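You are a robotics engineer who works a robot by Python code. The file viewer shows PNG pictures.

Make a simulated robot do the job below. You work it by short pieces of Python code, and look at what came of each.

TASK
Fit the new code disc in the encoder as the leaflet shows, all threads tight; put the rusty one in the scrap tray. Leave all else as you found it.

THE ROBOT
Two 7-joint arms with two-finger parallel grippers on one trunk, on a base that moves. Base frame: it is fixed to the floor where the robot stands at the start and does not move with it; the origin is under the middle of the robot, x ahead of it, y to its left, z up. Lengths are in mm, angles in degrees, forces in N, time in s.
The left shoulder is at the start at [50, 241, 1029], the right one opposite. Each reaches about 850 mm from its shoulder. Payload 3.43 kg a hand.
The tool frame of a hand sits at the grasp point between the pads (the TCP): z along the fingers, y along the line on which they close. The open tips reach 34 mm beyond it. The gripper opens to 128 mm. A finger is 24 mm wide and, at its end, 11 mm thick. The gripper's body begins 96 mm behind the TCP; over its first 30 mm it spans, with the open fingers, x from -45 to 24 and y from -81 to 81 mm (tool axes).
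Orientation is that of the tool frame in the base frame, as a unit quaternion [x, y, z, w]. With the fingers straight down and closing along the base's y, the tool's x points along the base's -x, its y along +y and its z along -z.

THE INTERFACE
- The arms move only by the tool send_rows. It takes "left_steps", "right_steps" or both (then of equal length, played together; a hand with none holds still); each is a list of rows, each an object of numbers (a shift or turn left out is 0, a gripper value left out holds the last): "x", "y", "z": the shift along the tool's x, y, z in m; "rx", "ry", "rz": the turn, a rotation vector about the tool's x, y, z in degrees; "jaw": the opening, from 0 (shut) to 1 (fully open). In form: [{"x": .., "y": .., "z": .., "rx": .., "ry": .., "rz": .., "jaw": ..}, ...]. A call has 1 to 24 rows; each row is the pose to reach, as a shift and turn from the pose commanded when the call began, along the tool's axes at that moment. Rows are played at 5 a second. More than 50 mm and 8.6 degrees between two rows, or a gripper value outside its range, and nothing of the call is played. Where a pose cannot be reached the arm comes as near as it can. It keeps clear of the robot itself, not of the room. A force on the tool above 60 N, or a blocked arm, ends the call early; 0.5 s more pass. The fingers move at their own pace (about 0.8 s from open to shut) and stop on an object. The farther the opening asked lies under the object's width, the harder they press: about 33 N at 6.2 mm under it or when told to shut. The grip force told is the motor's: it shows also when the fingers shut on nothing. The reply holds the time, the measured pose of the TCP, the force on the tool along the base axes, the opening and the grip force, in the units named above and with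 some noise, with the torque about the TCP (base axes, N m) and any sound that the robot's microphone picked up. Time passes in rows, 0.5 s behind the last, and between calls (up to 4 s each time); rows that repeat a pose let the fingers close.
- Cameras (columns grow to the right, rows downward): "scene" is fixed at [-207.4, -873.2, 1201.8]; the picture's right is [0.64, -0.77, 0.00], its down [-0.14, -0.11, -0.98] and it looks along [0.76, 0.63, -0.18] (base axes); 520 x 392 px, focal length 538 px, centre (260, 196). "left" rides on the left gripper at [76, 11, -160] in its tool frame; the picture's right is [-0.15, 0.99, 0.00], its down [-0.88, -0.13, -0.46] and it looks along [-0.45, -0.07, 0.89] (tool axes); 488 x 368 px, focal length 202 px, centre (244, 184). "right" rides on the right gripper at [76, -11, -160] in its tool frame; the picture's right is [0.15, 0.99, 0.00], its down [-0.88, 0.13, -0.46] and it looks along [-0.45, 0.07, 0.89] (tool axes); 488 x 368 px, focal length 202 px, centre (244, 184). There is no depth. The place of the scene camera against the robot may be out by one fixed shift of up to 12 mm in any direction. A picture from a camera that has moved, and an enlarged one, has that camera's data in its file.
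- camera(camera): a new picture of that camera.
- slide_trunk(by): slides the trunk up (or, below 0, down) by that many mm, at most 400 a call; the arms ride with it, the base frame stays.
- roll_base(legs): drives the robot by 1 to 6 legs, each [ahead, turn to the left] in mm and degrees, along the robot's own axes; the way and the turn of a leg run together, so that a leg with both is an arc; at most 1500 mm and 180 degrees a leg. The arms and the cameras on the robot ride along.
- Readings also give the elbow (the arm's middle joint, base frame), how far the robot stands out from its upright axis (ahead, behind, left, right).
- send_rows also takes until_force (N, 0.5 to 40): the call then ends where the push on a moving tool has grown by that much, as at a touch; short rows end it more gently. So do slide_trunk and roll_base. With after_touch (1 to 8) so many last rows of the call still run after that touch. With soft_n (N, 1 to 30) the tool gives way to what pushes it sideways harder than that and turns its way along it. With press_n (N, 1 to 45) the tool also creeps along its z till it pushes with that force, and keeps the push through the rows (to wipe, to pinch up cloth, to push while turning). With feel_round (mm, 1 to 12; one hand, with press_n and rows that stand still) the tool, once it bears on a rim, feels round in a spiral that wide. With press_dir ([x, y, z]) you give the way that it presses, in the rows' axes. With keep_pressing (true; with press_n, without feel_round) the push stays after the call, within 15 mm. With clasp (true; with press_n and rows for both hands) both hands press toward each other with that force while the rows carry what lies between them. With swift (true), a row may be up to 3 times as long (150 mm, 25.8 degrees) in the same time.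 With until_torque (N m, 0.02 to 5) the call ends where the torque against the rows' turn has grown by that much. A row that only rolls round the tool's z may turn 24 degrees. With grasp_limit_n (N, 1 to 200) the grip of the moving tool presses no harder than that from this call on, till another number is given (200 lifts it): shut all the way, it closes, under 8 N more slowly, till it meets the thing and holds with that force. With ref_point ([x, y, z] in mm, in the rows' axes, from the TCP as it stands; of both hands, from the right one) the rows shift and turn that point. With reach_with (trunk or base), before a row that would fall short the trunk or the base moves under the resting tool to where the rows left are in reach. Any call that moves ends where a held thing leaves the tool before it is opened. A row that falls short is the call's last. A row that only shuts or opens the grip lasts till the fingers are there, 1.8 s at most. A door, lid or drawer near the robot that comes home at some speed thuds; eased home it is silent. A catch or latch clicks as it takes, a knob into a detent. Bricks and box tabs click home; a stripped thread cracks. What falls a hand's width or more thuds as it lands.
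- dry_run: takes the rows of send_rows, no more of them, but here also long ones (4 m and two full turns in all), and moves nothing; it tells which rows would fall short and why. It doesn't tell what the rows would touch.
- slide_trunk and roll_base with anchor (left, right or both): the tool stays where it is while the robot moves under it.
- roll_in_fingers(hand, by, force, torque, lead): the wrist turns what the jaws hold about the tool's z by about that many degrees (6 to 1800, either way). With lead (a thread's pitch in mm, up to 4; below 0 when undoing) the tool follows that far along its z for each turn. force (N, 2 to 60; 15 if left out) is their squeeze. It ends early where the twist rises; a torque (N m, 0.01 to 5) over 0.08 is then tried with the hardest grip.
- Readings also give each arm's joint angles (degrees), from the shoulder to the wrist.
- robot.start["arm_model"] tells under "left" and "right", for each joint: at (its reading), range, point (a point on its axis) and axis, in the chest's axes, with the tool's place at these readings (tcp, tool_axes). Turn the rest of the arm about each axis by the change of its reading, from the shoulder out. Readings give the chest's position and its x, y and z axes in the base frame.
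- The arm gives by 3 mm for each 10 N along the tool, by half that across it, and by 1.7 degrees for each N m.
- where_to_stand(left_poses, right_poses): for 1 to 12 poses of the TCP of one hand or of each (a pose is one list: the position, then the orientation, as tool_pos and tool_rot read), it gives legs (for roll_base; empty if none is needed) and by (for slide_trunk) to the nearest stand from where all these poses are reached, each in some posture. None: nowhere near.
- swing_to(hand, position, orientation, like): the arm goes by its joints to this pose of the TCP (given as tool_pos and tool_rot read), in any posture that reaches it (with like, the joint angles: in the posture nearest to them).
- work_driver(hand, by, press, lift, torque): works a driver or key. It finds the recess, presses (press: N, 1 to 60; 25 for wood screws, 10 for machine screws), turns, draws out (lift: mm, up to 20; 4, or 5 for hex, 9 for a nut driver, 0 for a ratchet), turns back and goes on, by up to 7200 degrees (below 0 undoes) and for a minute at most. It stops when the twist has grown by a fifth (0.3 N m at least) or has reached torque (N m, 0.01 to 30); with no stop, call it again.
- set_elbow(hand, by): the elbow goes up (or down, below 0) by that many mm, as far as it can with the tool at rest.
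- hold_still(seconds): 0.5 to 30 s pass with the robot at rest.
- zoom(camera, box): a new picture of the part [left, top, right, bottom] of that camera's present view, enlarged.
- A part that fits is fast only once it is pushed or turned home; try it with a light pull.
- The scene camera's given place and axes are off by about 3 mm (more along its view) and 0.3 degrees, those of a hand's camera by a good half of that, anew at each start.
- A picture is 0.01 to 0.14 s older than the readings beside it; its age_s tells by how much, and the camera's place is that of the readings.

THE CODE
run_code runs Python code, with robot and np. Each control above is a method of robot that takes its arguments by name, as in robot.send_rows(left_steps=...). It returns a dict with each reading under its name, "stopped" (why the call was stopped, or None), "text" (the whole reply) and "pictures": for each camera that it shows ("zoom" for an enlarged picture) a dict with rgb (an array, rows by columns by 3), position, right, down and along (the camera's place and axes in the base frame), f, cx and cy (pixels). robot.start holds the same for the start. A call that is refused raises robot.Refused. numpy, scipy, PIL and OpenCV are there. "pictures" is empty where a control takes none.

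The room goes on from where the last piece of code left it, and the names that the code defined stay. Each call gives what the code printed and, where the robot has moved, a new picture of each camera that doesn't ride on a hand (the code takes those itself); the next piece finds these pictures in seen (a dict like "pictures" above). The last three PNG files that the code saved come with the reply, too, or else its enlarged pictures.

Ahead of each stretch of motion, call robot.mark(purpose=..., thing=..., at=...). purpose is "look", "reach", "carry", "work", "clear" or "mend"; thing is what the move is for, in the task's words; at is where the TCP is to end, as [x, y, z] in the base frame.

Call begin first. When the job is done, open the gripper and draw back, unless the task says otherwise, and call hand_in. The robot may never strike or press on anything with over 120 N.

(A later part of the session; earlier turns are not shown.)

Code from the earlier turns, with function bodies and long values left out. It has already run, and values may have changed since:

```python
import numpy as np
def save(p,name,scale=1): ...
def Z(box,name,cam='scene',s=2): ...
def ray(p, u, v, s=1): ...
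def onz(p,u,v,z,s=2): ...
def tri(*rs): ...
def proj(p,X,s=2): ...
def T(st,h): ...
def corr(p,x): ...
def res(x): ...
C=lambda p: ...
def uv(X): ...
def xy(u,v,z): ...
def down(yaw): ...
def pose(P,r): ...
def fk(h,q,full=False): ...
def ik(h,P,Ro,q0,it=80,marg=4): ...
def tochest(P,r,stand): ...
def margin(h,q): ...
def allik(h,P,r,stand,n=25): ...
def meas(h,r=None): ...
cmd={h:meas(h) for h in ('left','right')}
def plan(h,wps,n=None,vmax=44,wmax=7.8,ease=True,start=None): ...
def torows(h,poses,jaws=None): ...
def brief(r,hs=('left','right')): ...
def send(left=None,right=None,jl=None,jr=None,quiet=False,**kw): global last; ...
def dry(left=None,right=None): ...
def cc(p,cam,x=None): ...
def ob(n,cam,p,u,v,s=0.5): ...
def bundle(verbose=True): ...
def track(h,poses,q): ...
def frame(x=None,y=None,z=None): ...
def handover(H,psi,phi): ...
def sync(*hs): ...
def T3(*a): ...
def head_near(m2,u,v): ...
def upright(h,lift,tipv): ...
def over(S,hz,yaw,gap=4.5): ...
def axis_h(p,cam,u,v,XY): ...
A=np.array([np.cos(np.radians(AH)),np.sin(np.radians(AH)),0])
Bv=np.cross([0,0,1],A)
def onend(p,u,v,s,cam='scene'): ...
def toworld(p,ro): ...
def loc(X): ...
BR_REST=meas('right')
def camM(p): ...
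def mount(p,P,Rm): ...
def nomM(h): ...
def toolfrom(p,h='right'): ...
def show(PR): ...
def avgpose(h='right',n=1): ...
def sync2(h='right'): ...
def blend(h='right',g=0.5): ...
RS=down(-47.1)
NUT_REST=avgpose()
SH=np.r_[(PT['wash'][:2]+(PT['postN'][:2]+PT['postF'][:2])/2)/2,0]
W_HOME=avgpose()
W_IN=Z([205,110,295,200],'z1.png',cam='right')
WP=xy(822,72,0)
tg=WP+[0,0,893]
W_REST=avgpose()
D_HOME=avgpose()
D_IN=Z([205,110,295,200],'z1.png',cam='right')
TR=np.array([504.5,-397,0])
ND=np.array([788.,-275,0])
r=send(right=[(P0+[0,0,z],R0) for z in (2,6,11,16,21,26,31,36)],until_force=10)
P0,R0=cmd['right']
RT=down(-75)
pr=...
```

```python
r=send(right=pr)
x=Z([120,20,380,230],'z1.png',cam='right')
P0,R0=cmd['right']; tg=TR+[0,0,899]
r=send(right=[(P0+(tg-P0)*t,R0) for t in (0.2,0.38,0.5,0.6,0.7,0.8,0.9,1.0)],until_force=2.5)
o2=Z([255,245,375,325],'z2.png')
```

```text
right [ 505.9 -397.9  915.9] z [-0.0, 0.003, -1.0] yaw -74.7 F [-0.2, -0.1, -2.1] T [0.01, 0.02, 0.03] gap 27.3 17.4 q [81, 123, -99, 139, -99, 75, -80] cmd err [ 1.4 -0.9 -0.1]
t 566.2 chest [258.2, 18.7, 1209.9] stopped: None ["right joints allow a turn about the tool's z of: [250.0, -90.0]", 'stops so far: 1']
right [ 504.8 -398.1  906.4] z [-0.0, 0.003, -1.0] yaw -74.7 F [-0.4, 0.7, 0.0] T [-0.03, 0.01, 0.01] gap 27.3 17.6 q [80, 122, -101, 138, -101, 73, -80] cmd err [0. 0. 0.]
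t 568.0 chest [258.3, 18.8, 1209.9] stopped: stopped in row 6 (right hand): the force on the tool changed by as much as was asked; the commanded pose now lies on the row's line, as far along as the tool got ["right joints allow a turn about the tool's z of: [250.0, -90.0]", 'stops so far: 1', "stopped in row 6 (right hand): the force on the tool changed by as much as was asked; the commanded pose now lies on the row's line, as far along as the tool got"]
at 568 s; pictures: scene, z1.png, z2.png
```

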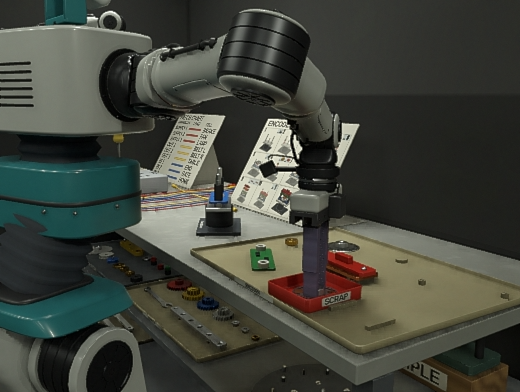

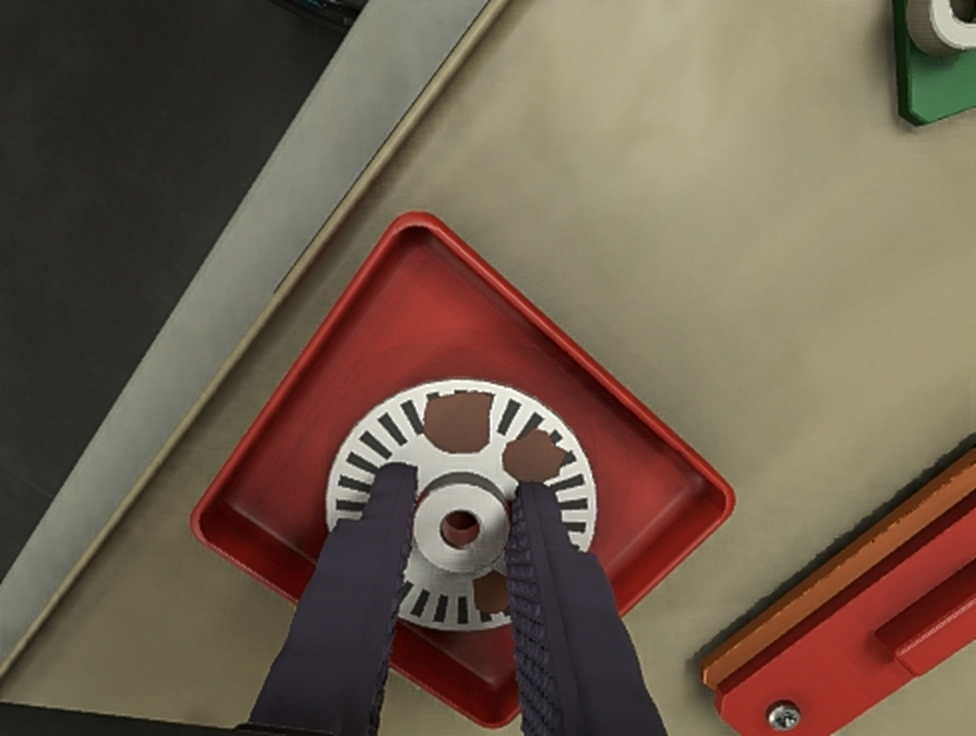

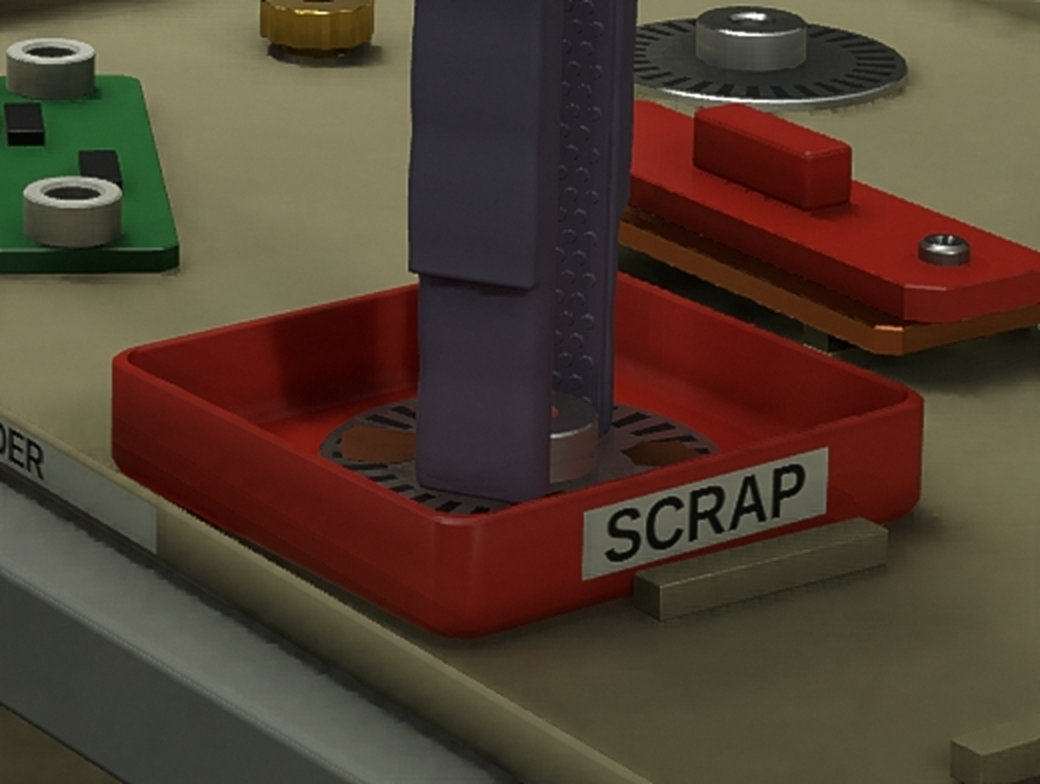

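```python
P0,R0=cmd['right']
robot.mark(purpose='clear',thing='rusty code disc',at=[float(a) for a in P0+[0,0,55]])
r=send(right=[(P0,R0)],jr=41,quiet=True)
robot.mark(purpose='reach',thing='new code disc',at=[float(a) for a in ND+[0,0,902]])
pr=plan('right',[(P0+[3,2,48],R0),(np.array([640,-330,975.]),down(-62)),(ND+[0,0,945],RS)],vmax=45)
dry(right=pr+[(ND+[0,0,902],RS),(SH+[0,0,1060],RS)])
r=send(right=pr); print(show(avgpose()))
n2=Z([205,95,295,185],'z3.png',cam='right'); o2=Z([315,225,370,267],'z2.png')
```

```text
every row is in reach
right [ 788.9 -274.2  942.9] z [0.0, 0.0, -1.0] yaw -47.3 F [0.1, -0.1, 0.2] T [0.0, -0.01, 0.01] gap 41.4 0.0 q [82, 62, -85, 93, -94, 88, -93] cmd err [ 0.9  0.8 -2.1]
t 571.7 chest [258.3, 18.8, 1209.4] stopped: None ["right joints allow a turn about the tool's z of: [260.0, -70.0]", 'stops so far: 1']
([788.7, -273.9, 942.2], [0.0005, -0.0001, -1.0], np.float64(-47.4))
at 572 s; pictures: scene, z3.png, z2.png
```

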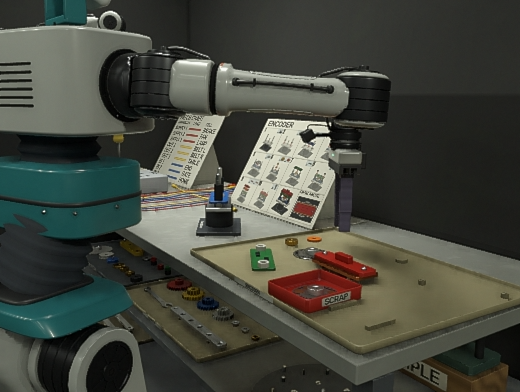

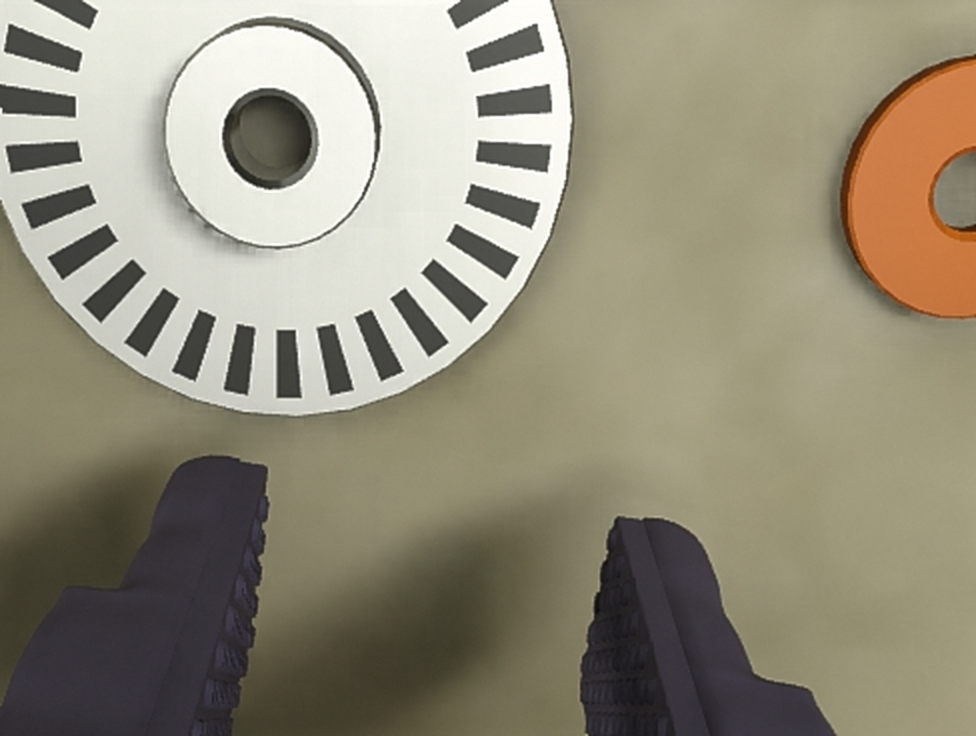

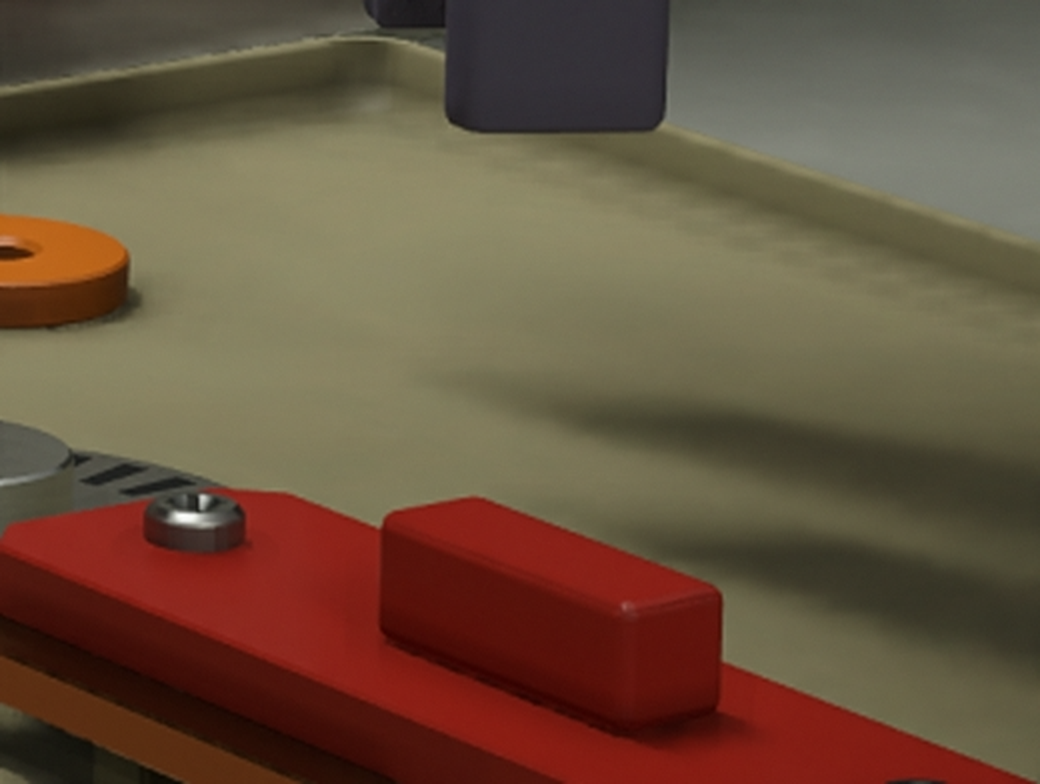

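```python
print(r['text'])
Rn=robot.camera(camera='right')['pictures']['right']; save(Rn,'R.png',2)
o2=Z([240,220,390,315],'z2.png'); n2=Z([185,65,275,150],'z3.png',cam='right')
```

```text
time_s: 571.7
left_tool_pos: [641.1, 329.5, 1139.2]
left_tool_rot: [-0.171, 0.985, -0.002, 0.001]
left_contact_force: [-0.2, -0.5, -1.4]
left_torque: [0.01, 0.0, -0.04]
left_finger_gap: 29.0
left_grasp_force: 33.1
left_joint angles: [116.6, 52.7, -93.3, 104.0, 110.4, -103.0, 64.5]
left_elbow: [421.4, 519.0, 1300.9]
right_tool_pos: [788.9, -274.2, 942.9]
right_tool_rot: [0.401, 0.916, 0.0, 0.0]
right_contact_force: [0.1, -0.1, 0.2]
right_torque: [0.0, -0.01, 0.01]
right_finger_gap: 41.4
right_grasp_force: 0.0
right_joint angles: [82.2, 61.6, -85.0, 92.7, -93.8, 88.2, -93.2]
right_elbow: [544.8, -449.2, 1191.1]
right joints allow a turn about the tool's z of: [260.0, -70.0]
trunk travel left (down, up): [-382.0, 19.0]
robot x, y, heading: [259.7, 21.6, 8.3]
stands out: [548.0, 280.0, 539.0, 567.0]
chest position: [258.3, 18.8, 1209.4]
chest axes: [[0.9893, 0.1456, -0.0001], [-0.1456, 0.9893, 0.0], [0.0001, 0.0, 1.0]]
stops so far: 1
at 572 s; pictures: R.png, z2.png, z3.png
```

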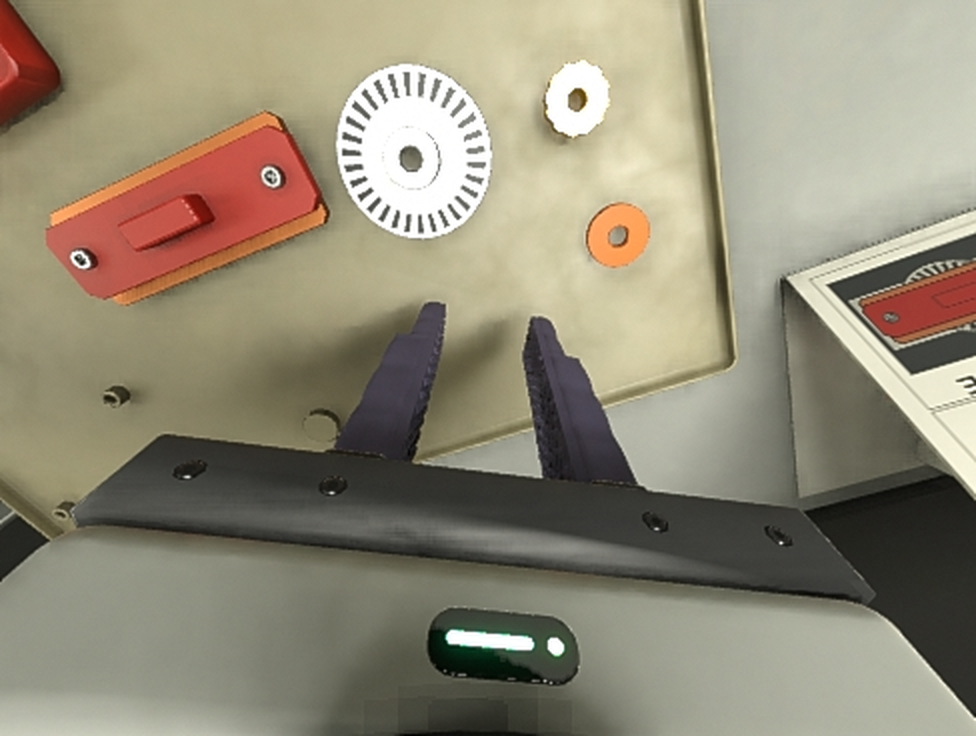

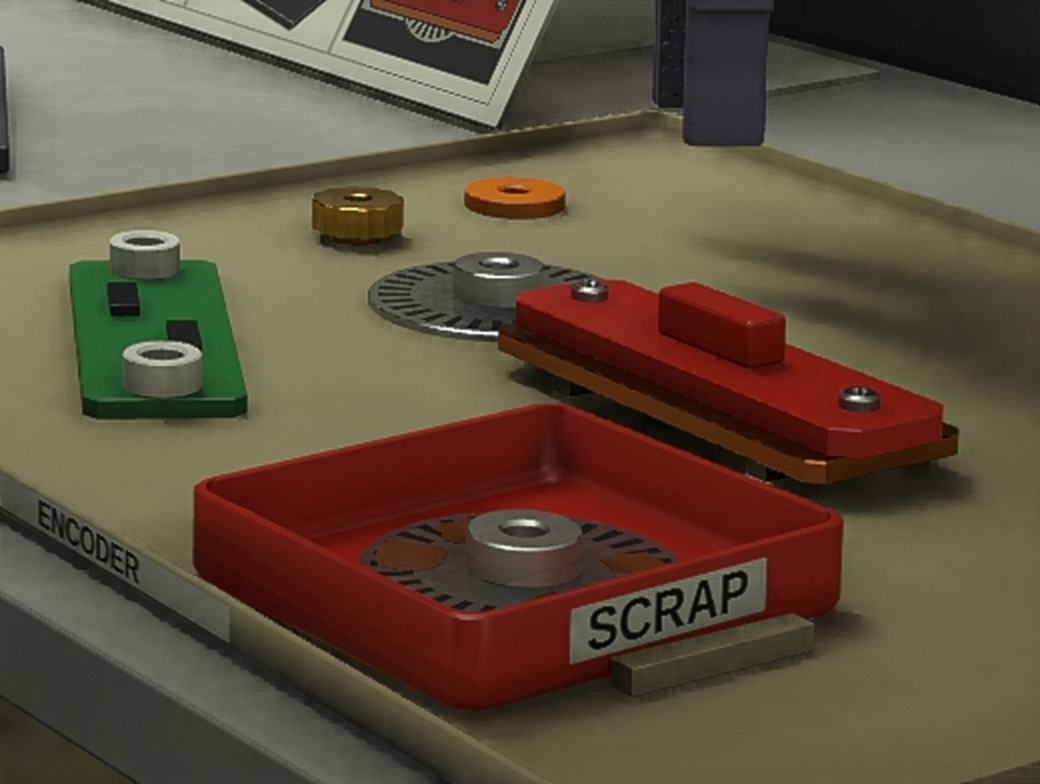

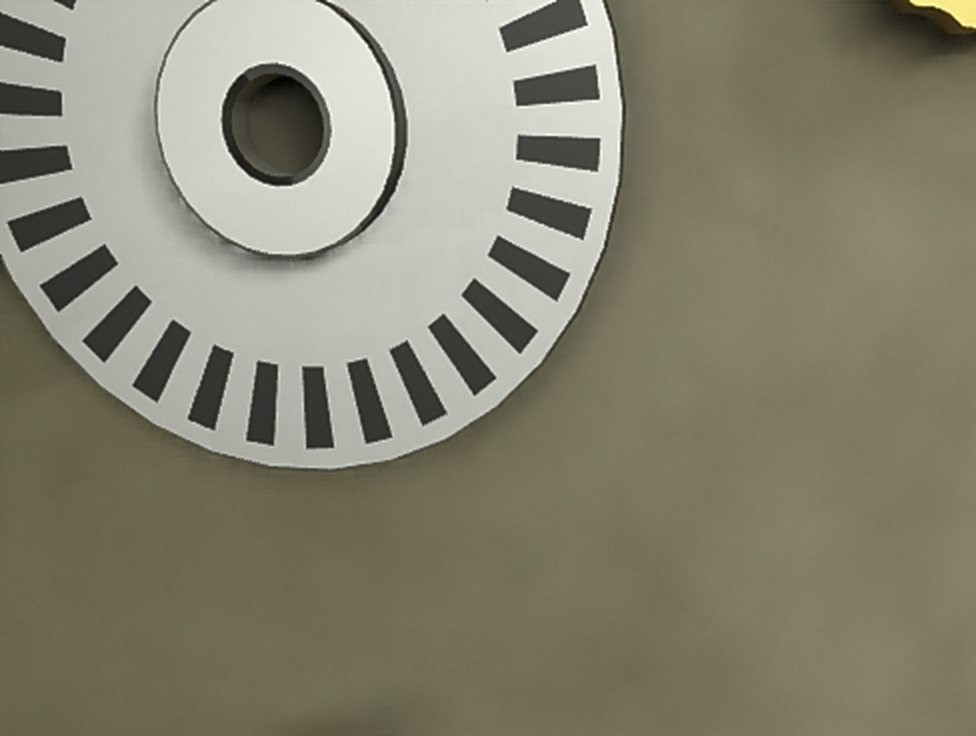

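```python
n4=Z([160,30,250,125],'z1.png',cam='right')
n5=Z([185,65,275,150],'z3.png',cam='right')
print(np.abs(n5['rgb'].astype(int)-n2['rgb'].astype(int)).mean())
q=cc(n5,'right'); print('disc',onz(q,276,124,877.3), T3(('right',n5,276,124),('scene',o2,498,263)))
q=cc(Rn,'right'); print('nut',onz(q,577,99,877.5),NUT_REST[0],'washer',onz(q,618,235,869),W_REST[0]); a=onz(q,271,176,887.5); b=onz(q,81,258,887.5); print('cover',a,b,(a+b)/2,BR_REST[0])
```

```text
6.59097321216441
disc [ 705.1 -252.4  877.3] (array([ 704.9, -252.5,  876.1]), [0.0703938548773466, 0.07039385487721588])
nut [ 735.5 -175.8  877.5] [ 736.3 -176.5  901.2] washer [ 802.5 -190.9  869. ] [ 802.7 -191.4  898.3]
cover [ 669.8 -307.9  887.5] [ 631.9 -416.1  887.5] [ 650.9 -362.   887.5] [ 651.2 -365.8  903.2]
at 572 s; pictures: z1.png, z3.png
```

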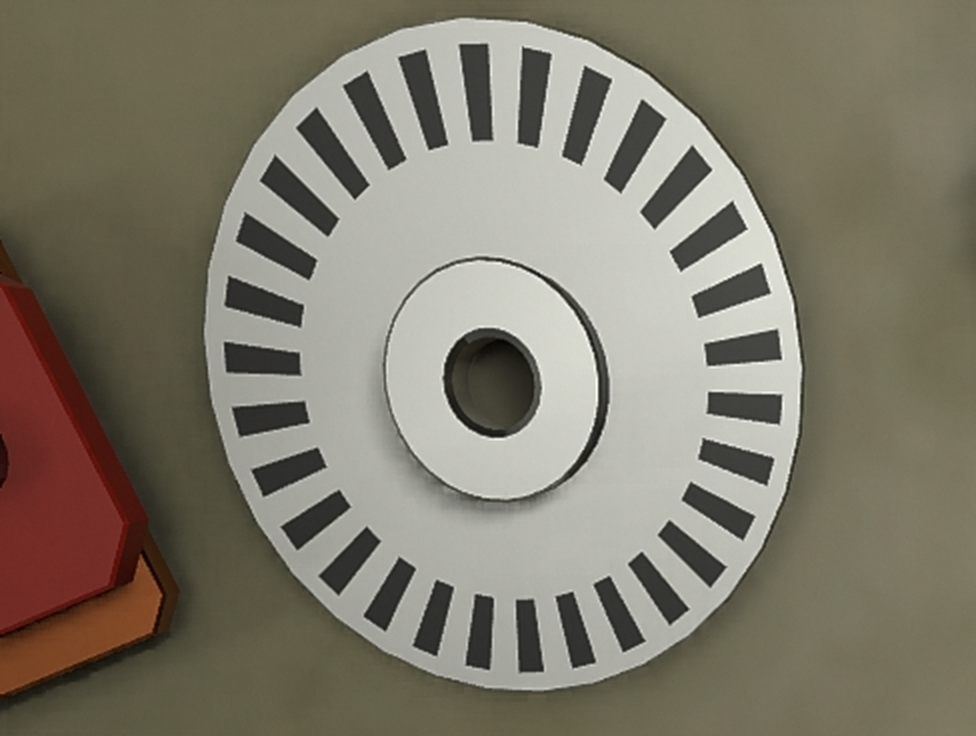

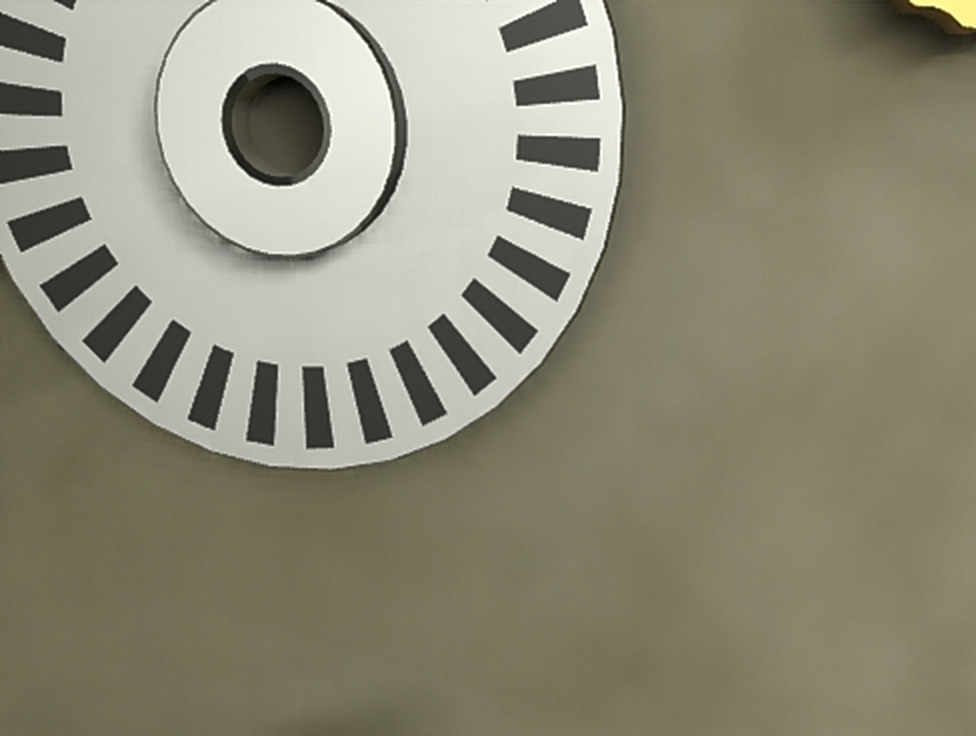

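```python
ND=np.array([705.3,-252.6,0])
robot.mark(purpose='reach',thing='new code disc',at=[float(a) for a in ND+[0,0,902]])
blend('right',0.65)
pr=plan('right',[(ND+[14,-4,936],RS),(ND+[0,0,921],RS)],vmax=32)
r=send(right=pr,jr=41); print(show(avgpose()))
n2=Z([205,110,295,200],'z3.png',cam='right')
```

```text
right [ 705.8 -253.   921.1] z [-0.003, -0.001, -1.0] yaw -47.1 F [0.1, 0.2, 1.0] T [0.01, 0.03, 0.03] gap 41.4 0.1 q [78, 70, -86, 114, -97, 85, -81] cmd err [ 0.5 -0.4  0.1]
t 573.4 chest [258.3, 18.8, 1209.4] stopped: None ["right joints allow a turn about the tool's z of: [250.0, -90.0]", 'stops so far: 1']
([705.3, -253.0, 921.2], [-0.0022, -0.002, -1.0], np.float64(-47.13))
at 573 s; pictures: scene, z3.png
```

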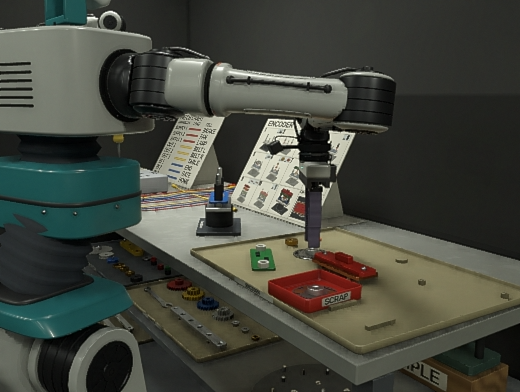

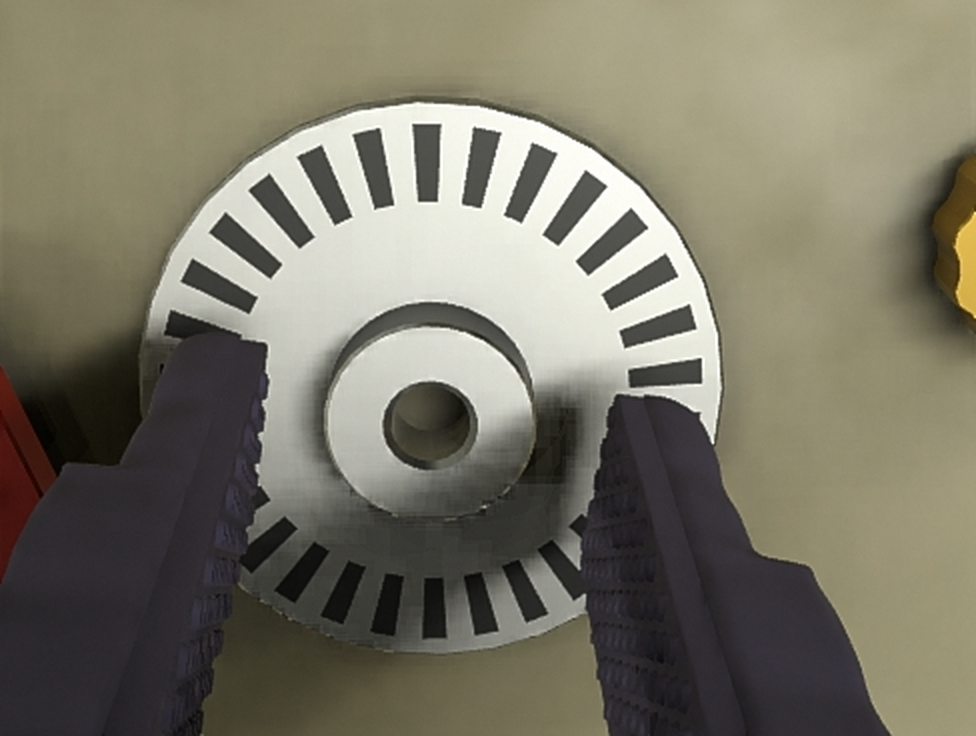

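```python
def intool(p,u,v,zt,h='right'):
    P,Rr=toolfrom(p,h); o,d=ray(cc(p,h),u,v,2); o=Rr.inv().apply(o-P); d=Rr.inv().apply(d); return o+d*(zt-o[2])/d[2]
a=intool(n2,430,425,921.1-877.3); b=intool(D_IN,425,499,989.3-964.3); print(a,b,intool(W_IN,428,474,999-969.4))
P0,R0=cmd['right']; tg=P0+R0.apply([a[0]-b[0],a[1]-b[1],0]); tg[2]=902.3
pr=plan('right',[(tg,RS)],vmax=12)
r=send(right=pr+[pr[-1]],jr=[40]*len(pr)+[0],grasp_limit_n=20); print(show(avgpose()))
N_IN=Z([205,110,295,200],'z3.png',cam='right')
```

```text
[ 0.   0.4 43.8] [-2.4  0.3 25. ] [-1.   0.4 29.6]
right [ 703.8 -251.3  903. ] z [-0.005, -0.002, -1.0] yaw -47.0 F [0.5, 0.3, -0.3] T [0.06, 0.01, 0.0] gap 27.3 19.0 q [76, 69, -87, 113, -98, 83, -80] cmd err [ 0.1 -0.6  0.7]
t 575.0 chest [258.3, 18.8, 1209.4] stopped: None ["right joints allow a turn about the tool's z of: [250.0, -90.0]", 'stops so far: 1']
([703.4, -251.1, 902.8], [-0.0046, -0.0017, -1.0], np.float64(-47.04))
at 575 s; pictures: scene, z3.png
```

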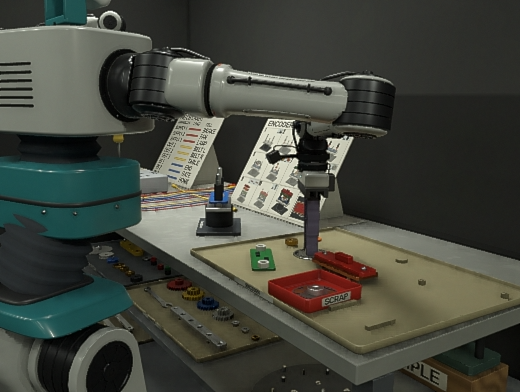

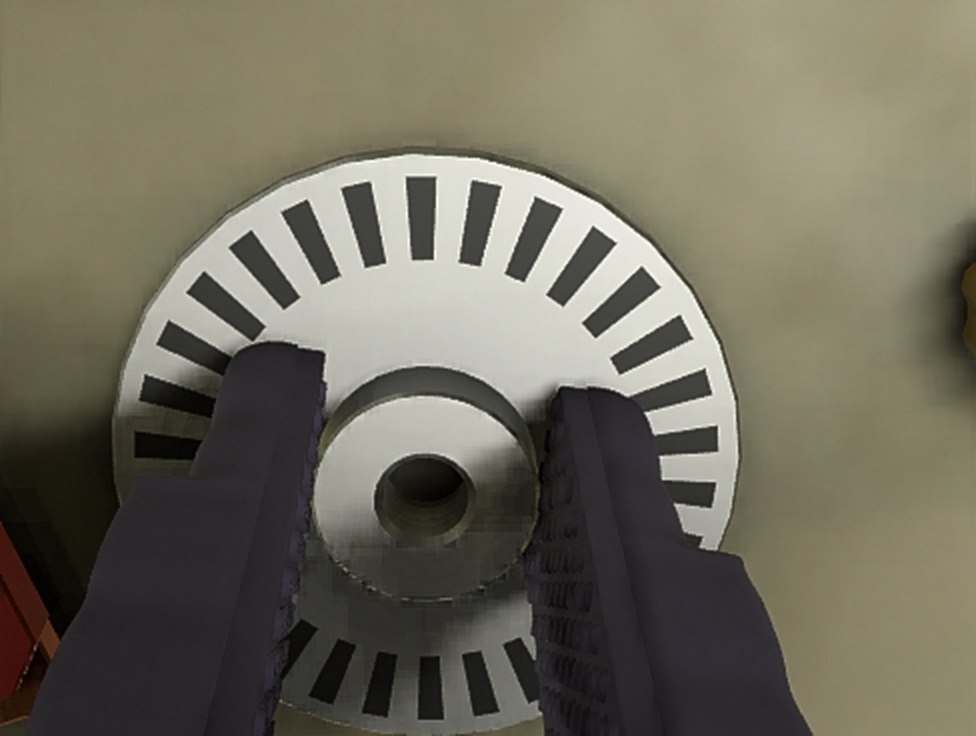

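```python
DH_=np.r_[D_HOME[0][:2],0]
robot.mark(purpose='carry',thing='new code disc',at=[float(a) for a in D_HOME[0]])
blend('right',0.4); P0,R0=cmd['right']
pr=plan('right',[(P0+[0,2,45],R0),(np.array([738,-70,1058.]),RS),(DH_+[0,-2,1066],RS),(DH_+[0,0,1050],RS),(DH_+[0,0,1024],RS)],vmax=42)
print(len(pr),[np.round(p[0]).tolist() for p in pr[-9:]])
r=send(right=pr); print(show(avgpose()))
o1=Z([190,160,250,205],'z2.png'); n2=Z([165,100,335,210],'z1.png',cam='right'); n3=Z([20,105,140,215],'z3.png',cam='left')
```

```text
14 [[724.0, -151.0, 1035.0], [732.0, -111.0, 1049.0], [737.0, -74.0, 1058.0], [742.0, -35.0, 1061.0], [746.0, 10.0, 1064.0], [749.0, 48.0, 1065.0], [750.0, 65.0, 1063.0], [750.0, 66.0, 1033.0], [750.0, 66.0, 1024.0]]
right [ 748.9   64.7 1023.8] z [0.003, 0.001, -1.0] yaw -47.0 F [-0.5, 0.7, -1.3] T [0.01, 0.0, 0.0] gap 27.3 18.9 q [92, 13, -84, 80, -89, 97, -58] cmd err [-0.8 -1.2 -0.2]
t 578.3 chest [259.7, 19.0, 1210.6] stopped: None ["right joints allow a turn about the tool's z of: [230.0, -110.0]", 'stops so far: 1']
([748.7, 65.4, 1023.2], [0.0018, 0.001, -1.0], np.float64(-47.06))
at 578 s; pictures: scene, z2.png, z1.png, z3.png
```

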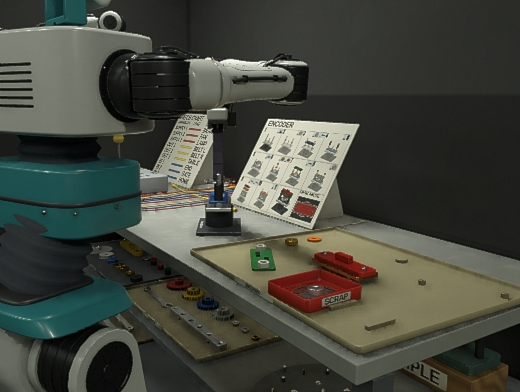

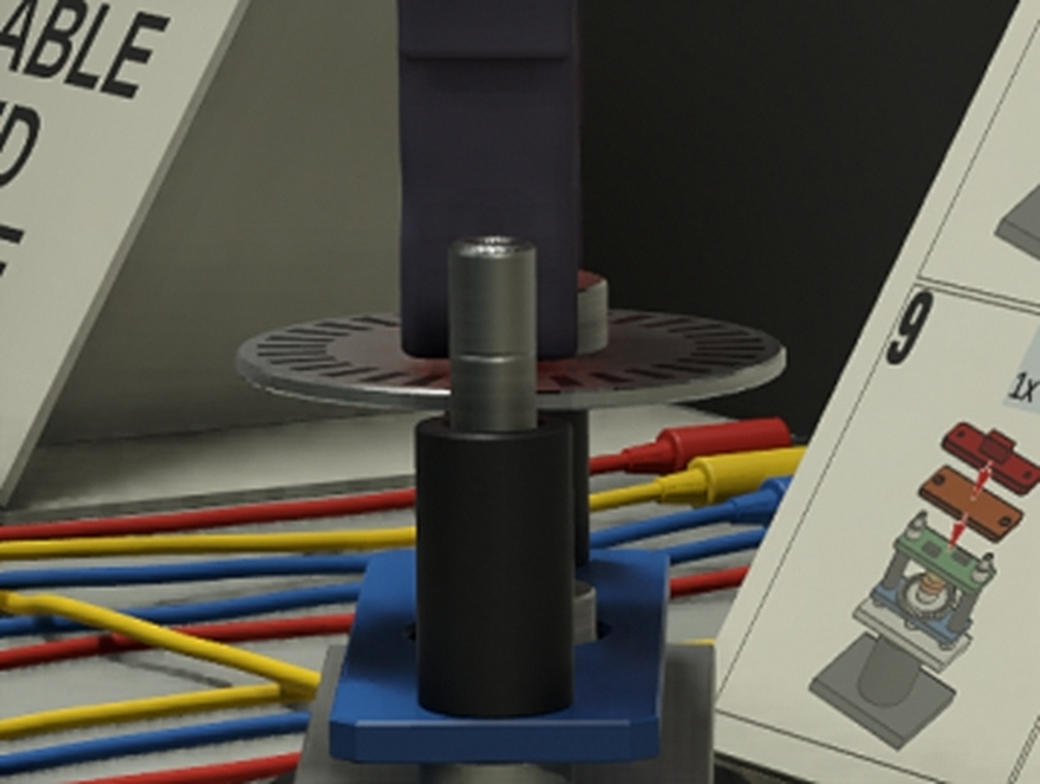

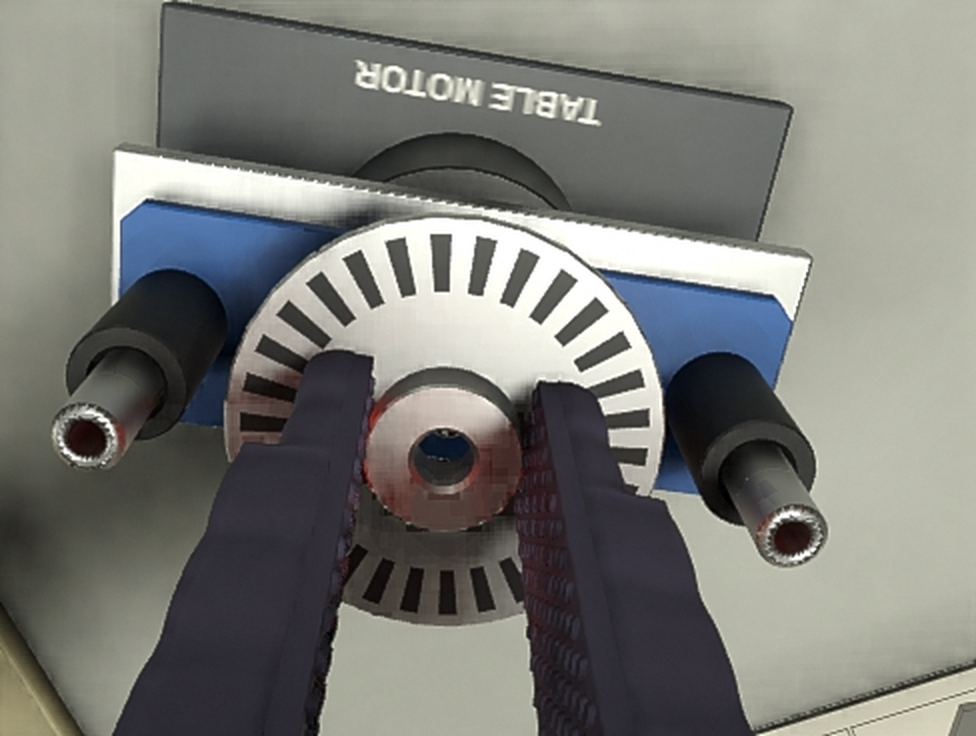

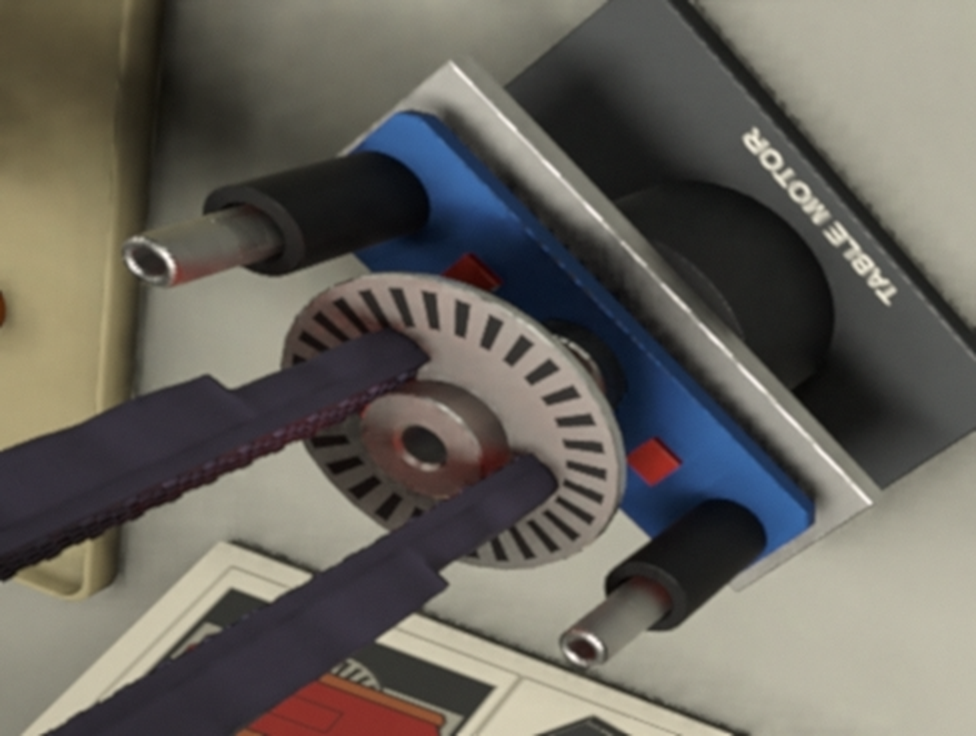

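```python
q=cc(n2,'right'); pn=onz(q,87,436,1010.3); pf=onz(q,791,535,1010.3); hc=onz(q,443,461,toolfrom(n2)[0][2]-25.3)
off=loc(hc)-loc((pn+pf)/2); print(off, np.linalg.norm(pn-pf), loc(T3(('left',n3,421,446),('scene',o1,511,282))[0])-loc(SH))
P0,R0=cmd['right']; tg=P0-A*off[0]*0.8+Bv*0.7
zs=[1020,1016,1012,1008,1004,1000,996,993,990.5,988.5,987,985.5]
r=send(right=[(np.r_[tg[:2],z],R0) for z in zs],until_force=5); print(show(avgpose()))
o1=Z([190,160,250,205],'z2.png'); n2=Z([205,110,295,200],'z1.png',cam='right')
```

```text
[ -0.5  -1.3 -13.3] 115.26046136031458 [ -0.5  -1.5 996.3]
right [749.8  66.8 989.8] z [0.0, 0.0, -1.0] yaw -47.0 F [-0.2, 0.0, 0.3] T [-0.02, 0.02, 0.01] gap 27.3 19.2 q [89, 13, -86, 80, -91, 94, -58] cmd err [0. 0. 0.]
t 581.1 chest [259.5, 18.9, 1210.5] stopped: stopped in row 12 (right hand): the force on the tool changed by as much as was asked; the commanded pose now lies on the row's line, as far along as the tool got ["right joints allow a turn about the tool's z of: [230.0, -110.0]", 'stops so far: 1', "stopped in row 12 (right hand): the force on the tool changed by as much as was asked; the commanded pose now lies on the row's line, as far along as the tool got"]
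([749.2, 66.9, 990.1], [-0.0005, -0.0001, -1.0], np.float64(-47.05))
at 581 s; pictures: scene, z2.png, z1.png
```

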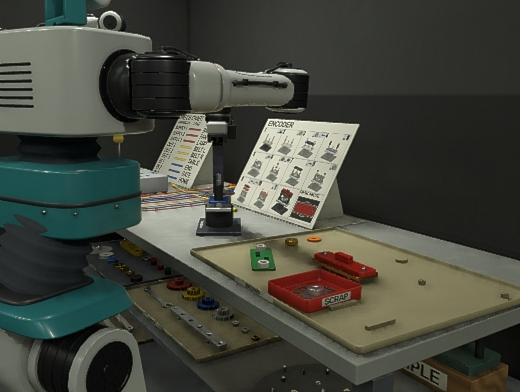

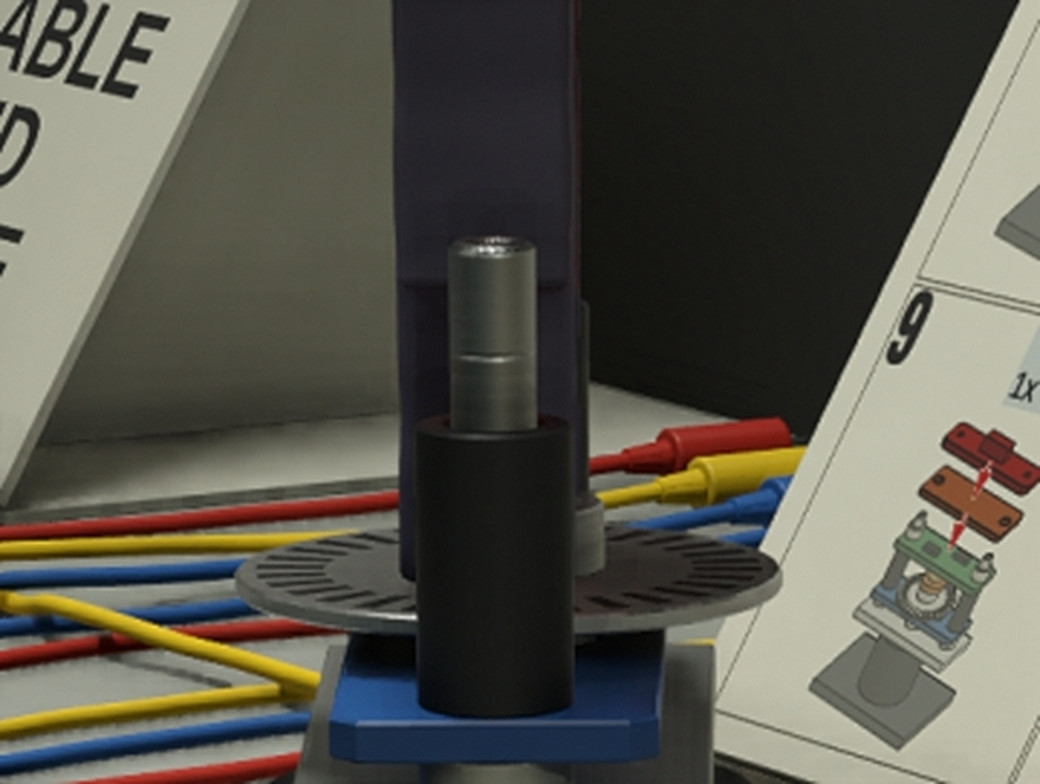

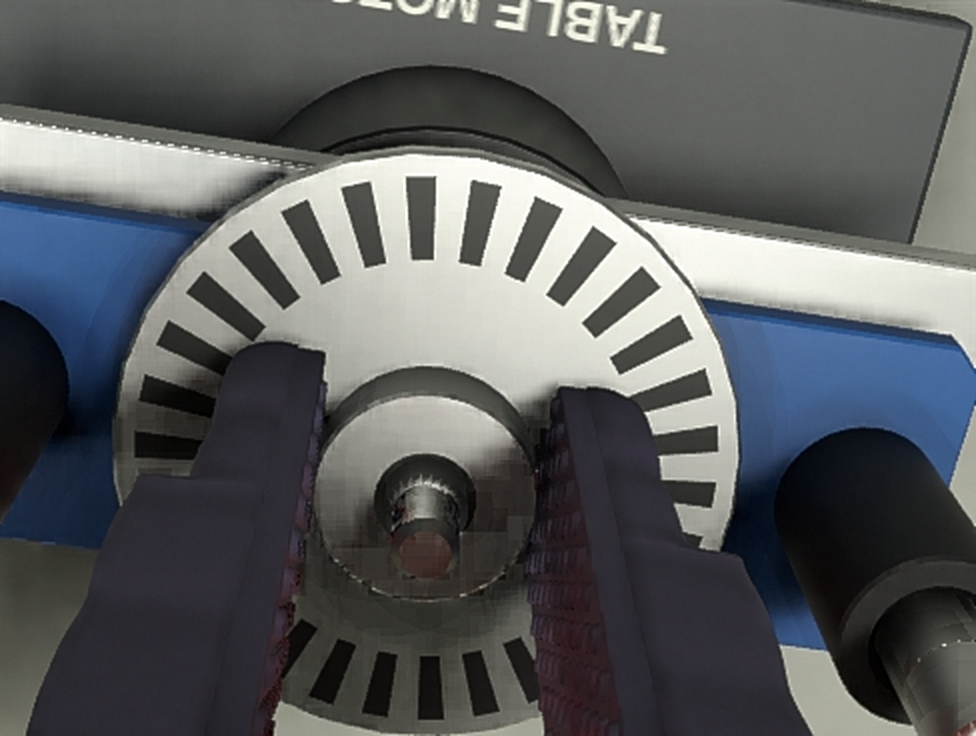

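```python
P0,R0=cmd['right']
robot.mark(purpose='clear',thing='new code disc',at=[float(a) for a in P0+[0,0,65]])
r=send(right=[(P0,R0)],jr=40,quiet=True)
WR=np.r_[W_REST[0][:2],0]
robot.mark(purpose='reach',thing='orange washer',at=[float(a) for a in W_REST[0]])
pr=plan('right',[(P0+[0,0,45],R0),(P0+[4,-16,68],RS),(np.array([780,-80,1035.]),RS),(WR+[0,4,950],RS),(WR+[0,0,918],RS)],vmax=44)
r=send(right=pr,jr=list(np.linspace(40,46,len(pr)))); print(show(avgpose()))
n2=Z([205,110,295,200],'z1.png',cam='right'); o1=Z([190,160,250,205],'z2.png')
```

```text
right [ 801.7 -192.6  918.6] z [-0.003, -0.001, -1.0] yaw -47.4 F [-0.7, -0.8, -0.4] T [-0.02, 0.0, 0.0] gap 45.1 0.0 q [80, 50, -85, 89, -96, 87, -85] cmd err [-1.  -1.2  0.6]
t 584.7 chest [259.6, 18.9, 1210.6] stopped: None ["right joints allow a turn about the tool's z of: [260.0, -80.0]", 'stops so far: 1']
([802.0, -192.6, 918.8], [-0.0032, -0.0013, -1.0], np.float64(-47.41))
at 585 s; pictures: scene, z1.png, z2.png
```

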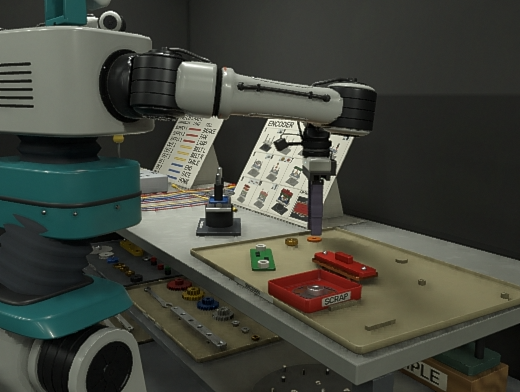

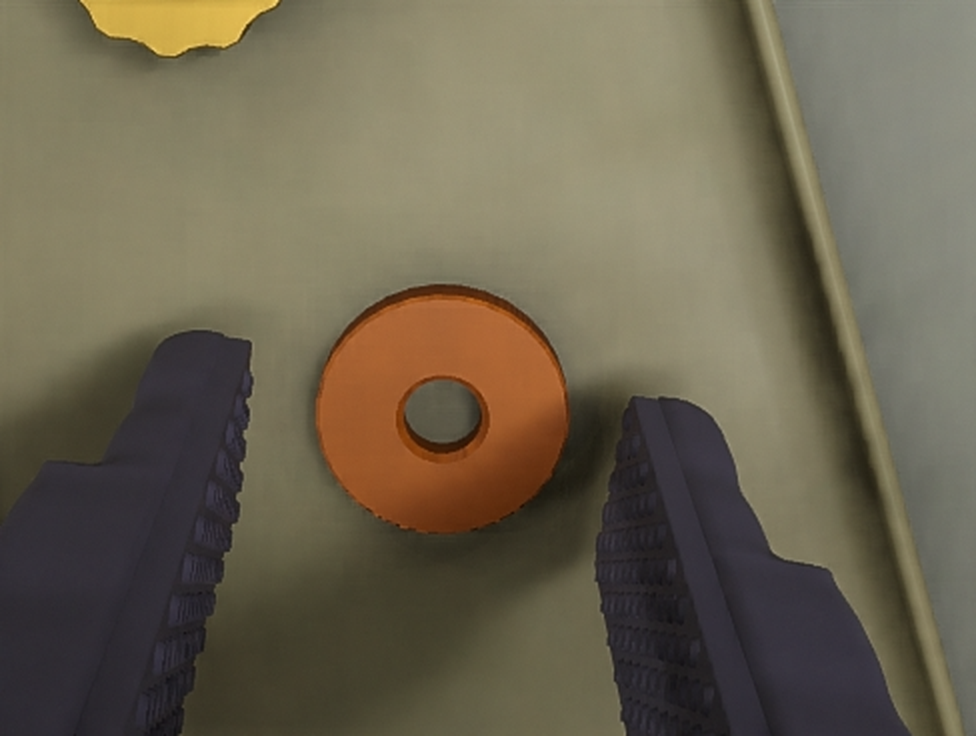

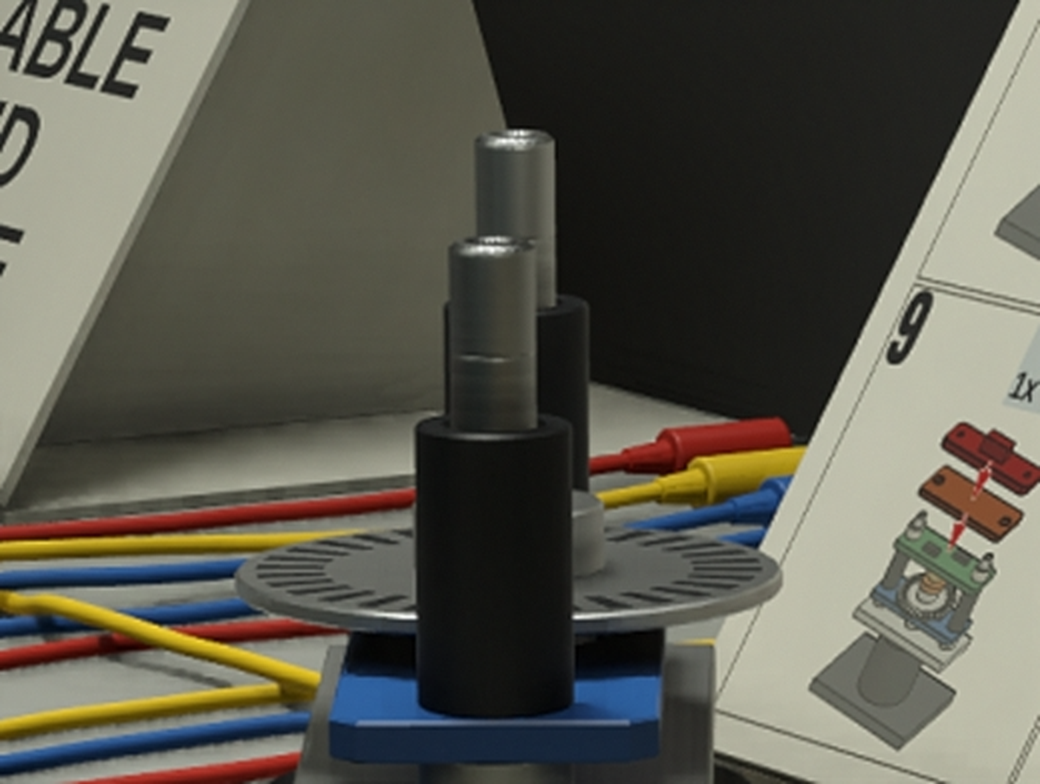

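```python
a=intool(n2,443,419,918.7-868.8); print(a)
P0,R0=cmd['right']; tg=P0+R0.apply([a[0]+1.0,a[1]-0.4,0]); tg[2]=898.0
pr=[(P0+(tg-P0)*t,R0) for t in (0.3,0.6,0.85,1.0)]
r=send(right=pr,jr=44,until_force=4)
r=send(right=[cmd['right']],jr=0,grasp_limit_n=18); print(show(avgpose()))
x=Z([205,110,295,200],'z1.png',cam='right')
```

```text
[-1.1  2.3 49.9]
right [ 803.8 -192.2  899. ] z [-0.003, -0.001, -1.0] yaw -47.4 F [0.0, -0.3, 0.0] T [0.01, -0.04, -0.03] gap 43.9 0.1 q [78, 49, -86, 88, -98, 85, -85] cmd err [-0.4 -1.9  1. ]
t 586.2 chest [259.6, 18.9, 1210.6] stopped: None ["right joints allow a turn about the tool's z of: [260.0, -80.0]", 'stops so far: 1']
right [ 803.8 -192.3  898.8] z [-0.004, -0.005, -1.0] yaw -47.4 F [-0.1, -0.7, -0.2] T [0.02, 0.03, 0.0] gap 32.9 15.6 q [78, 49, -86, 88, -98, 85, -85] cmd err [-0.4 -2.   0.8]
t 587.6 chest [259.6, 18.9, 1210.6] stopped: None ["right joints allow a turn about the tool's z of: [260.0, -80.0]", 'stops so far: 1']
([803.7, -191.8, 898.8], [-0.0036, -0.0035, -1.0], np.float64(-47.41))
at 588 s; pictures: scene, z1.png
```

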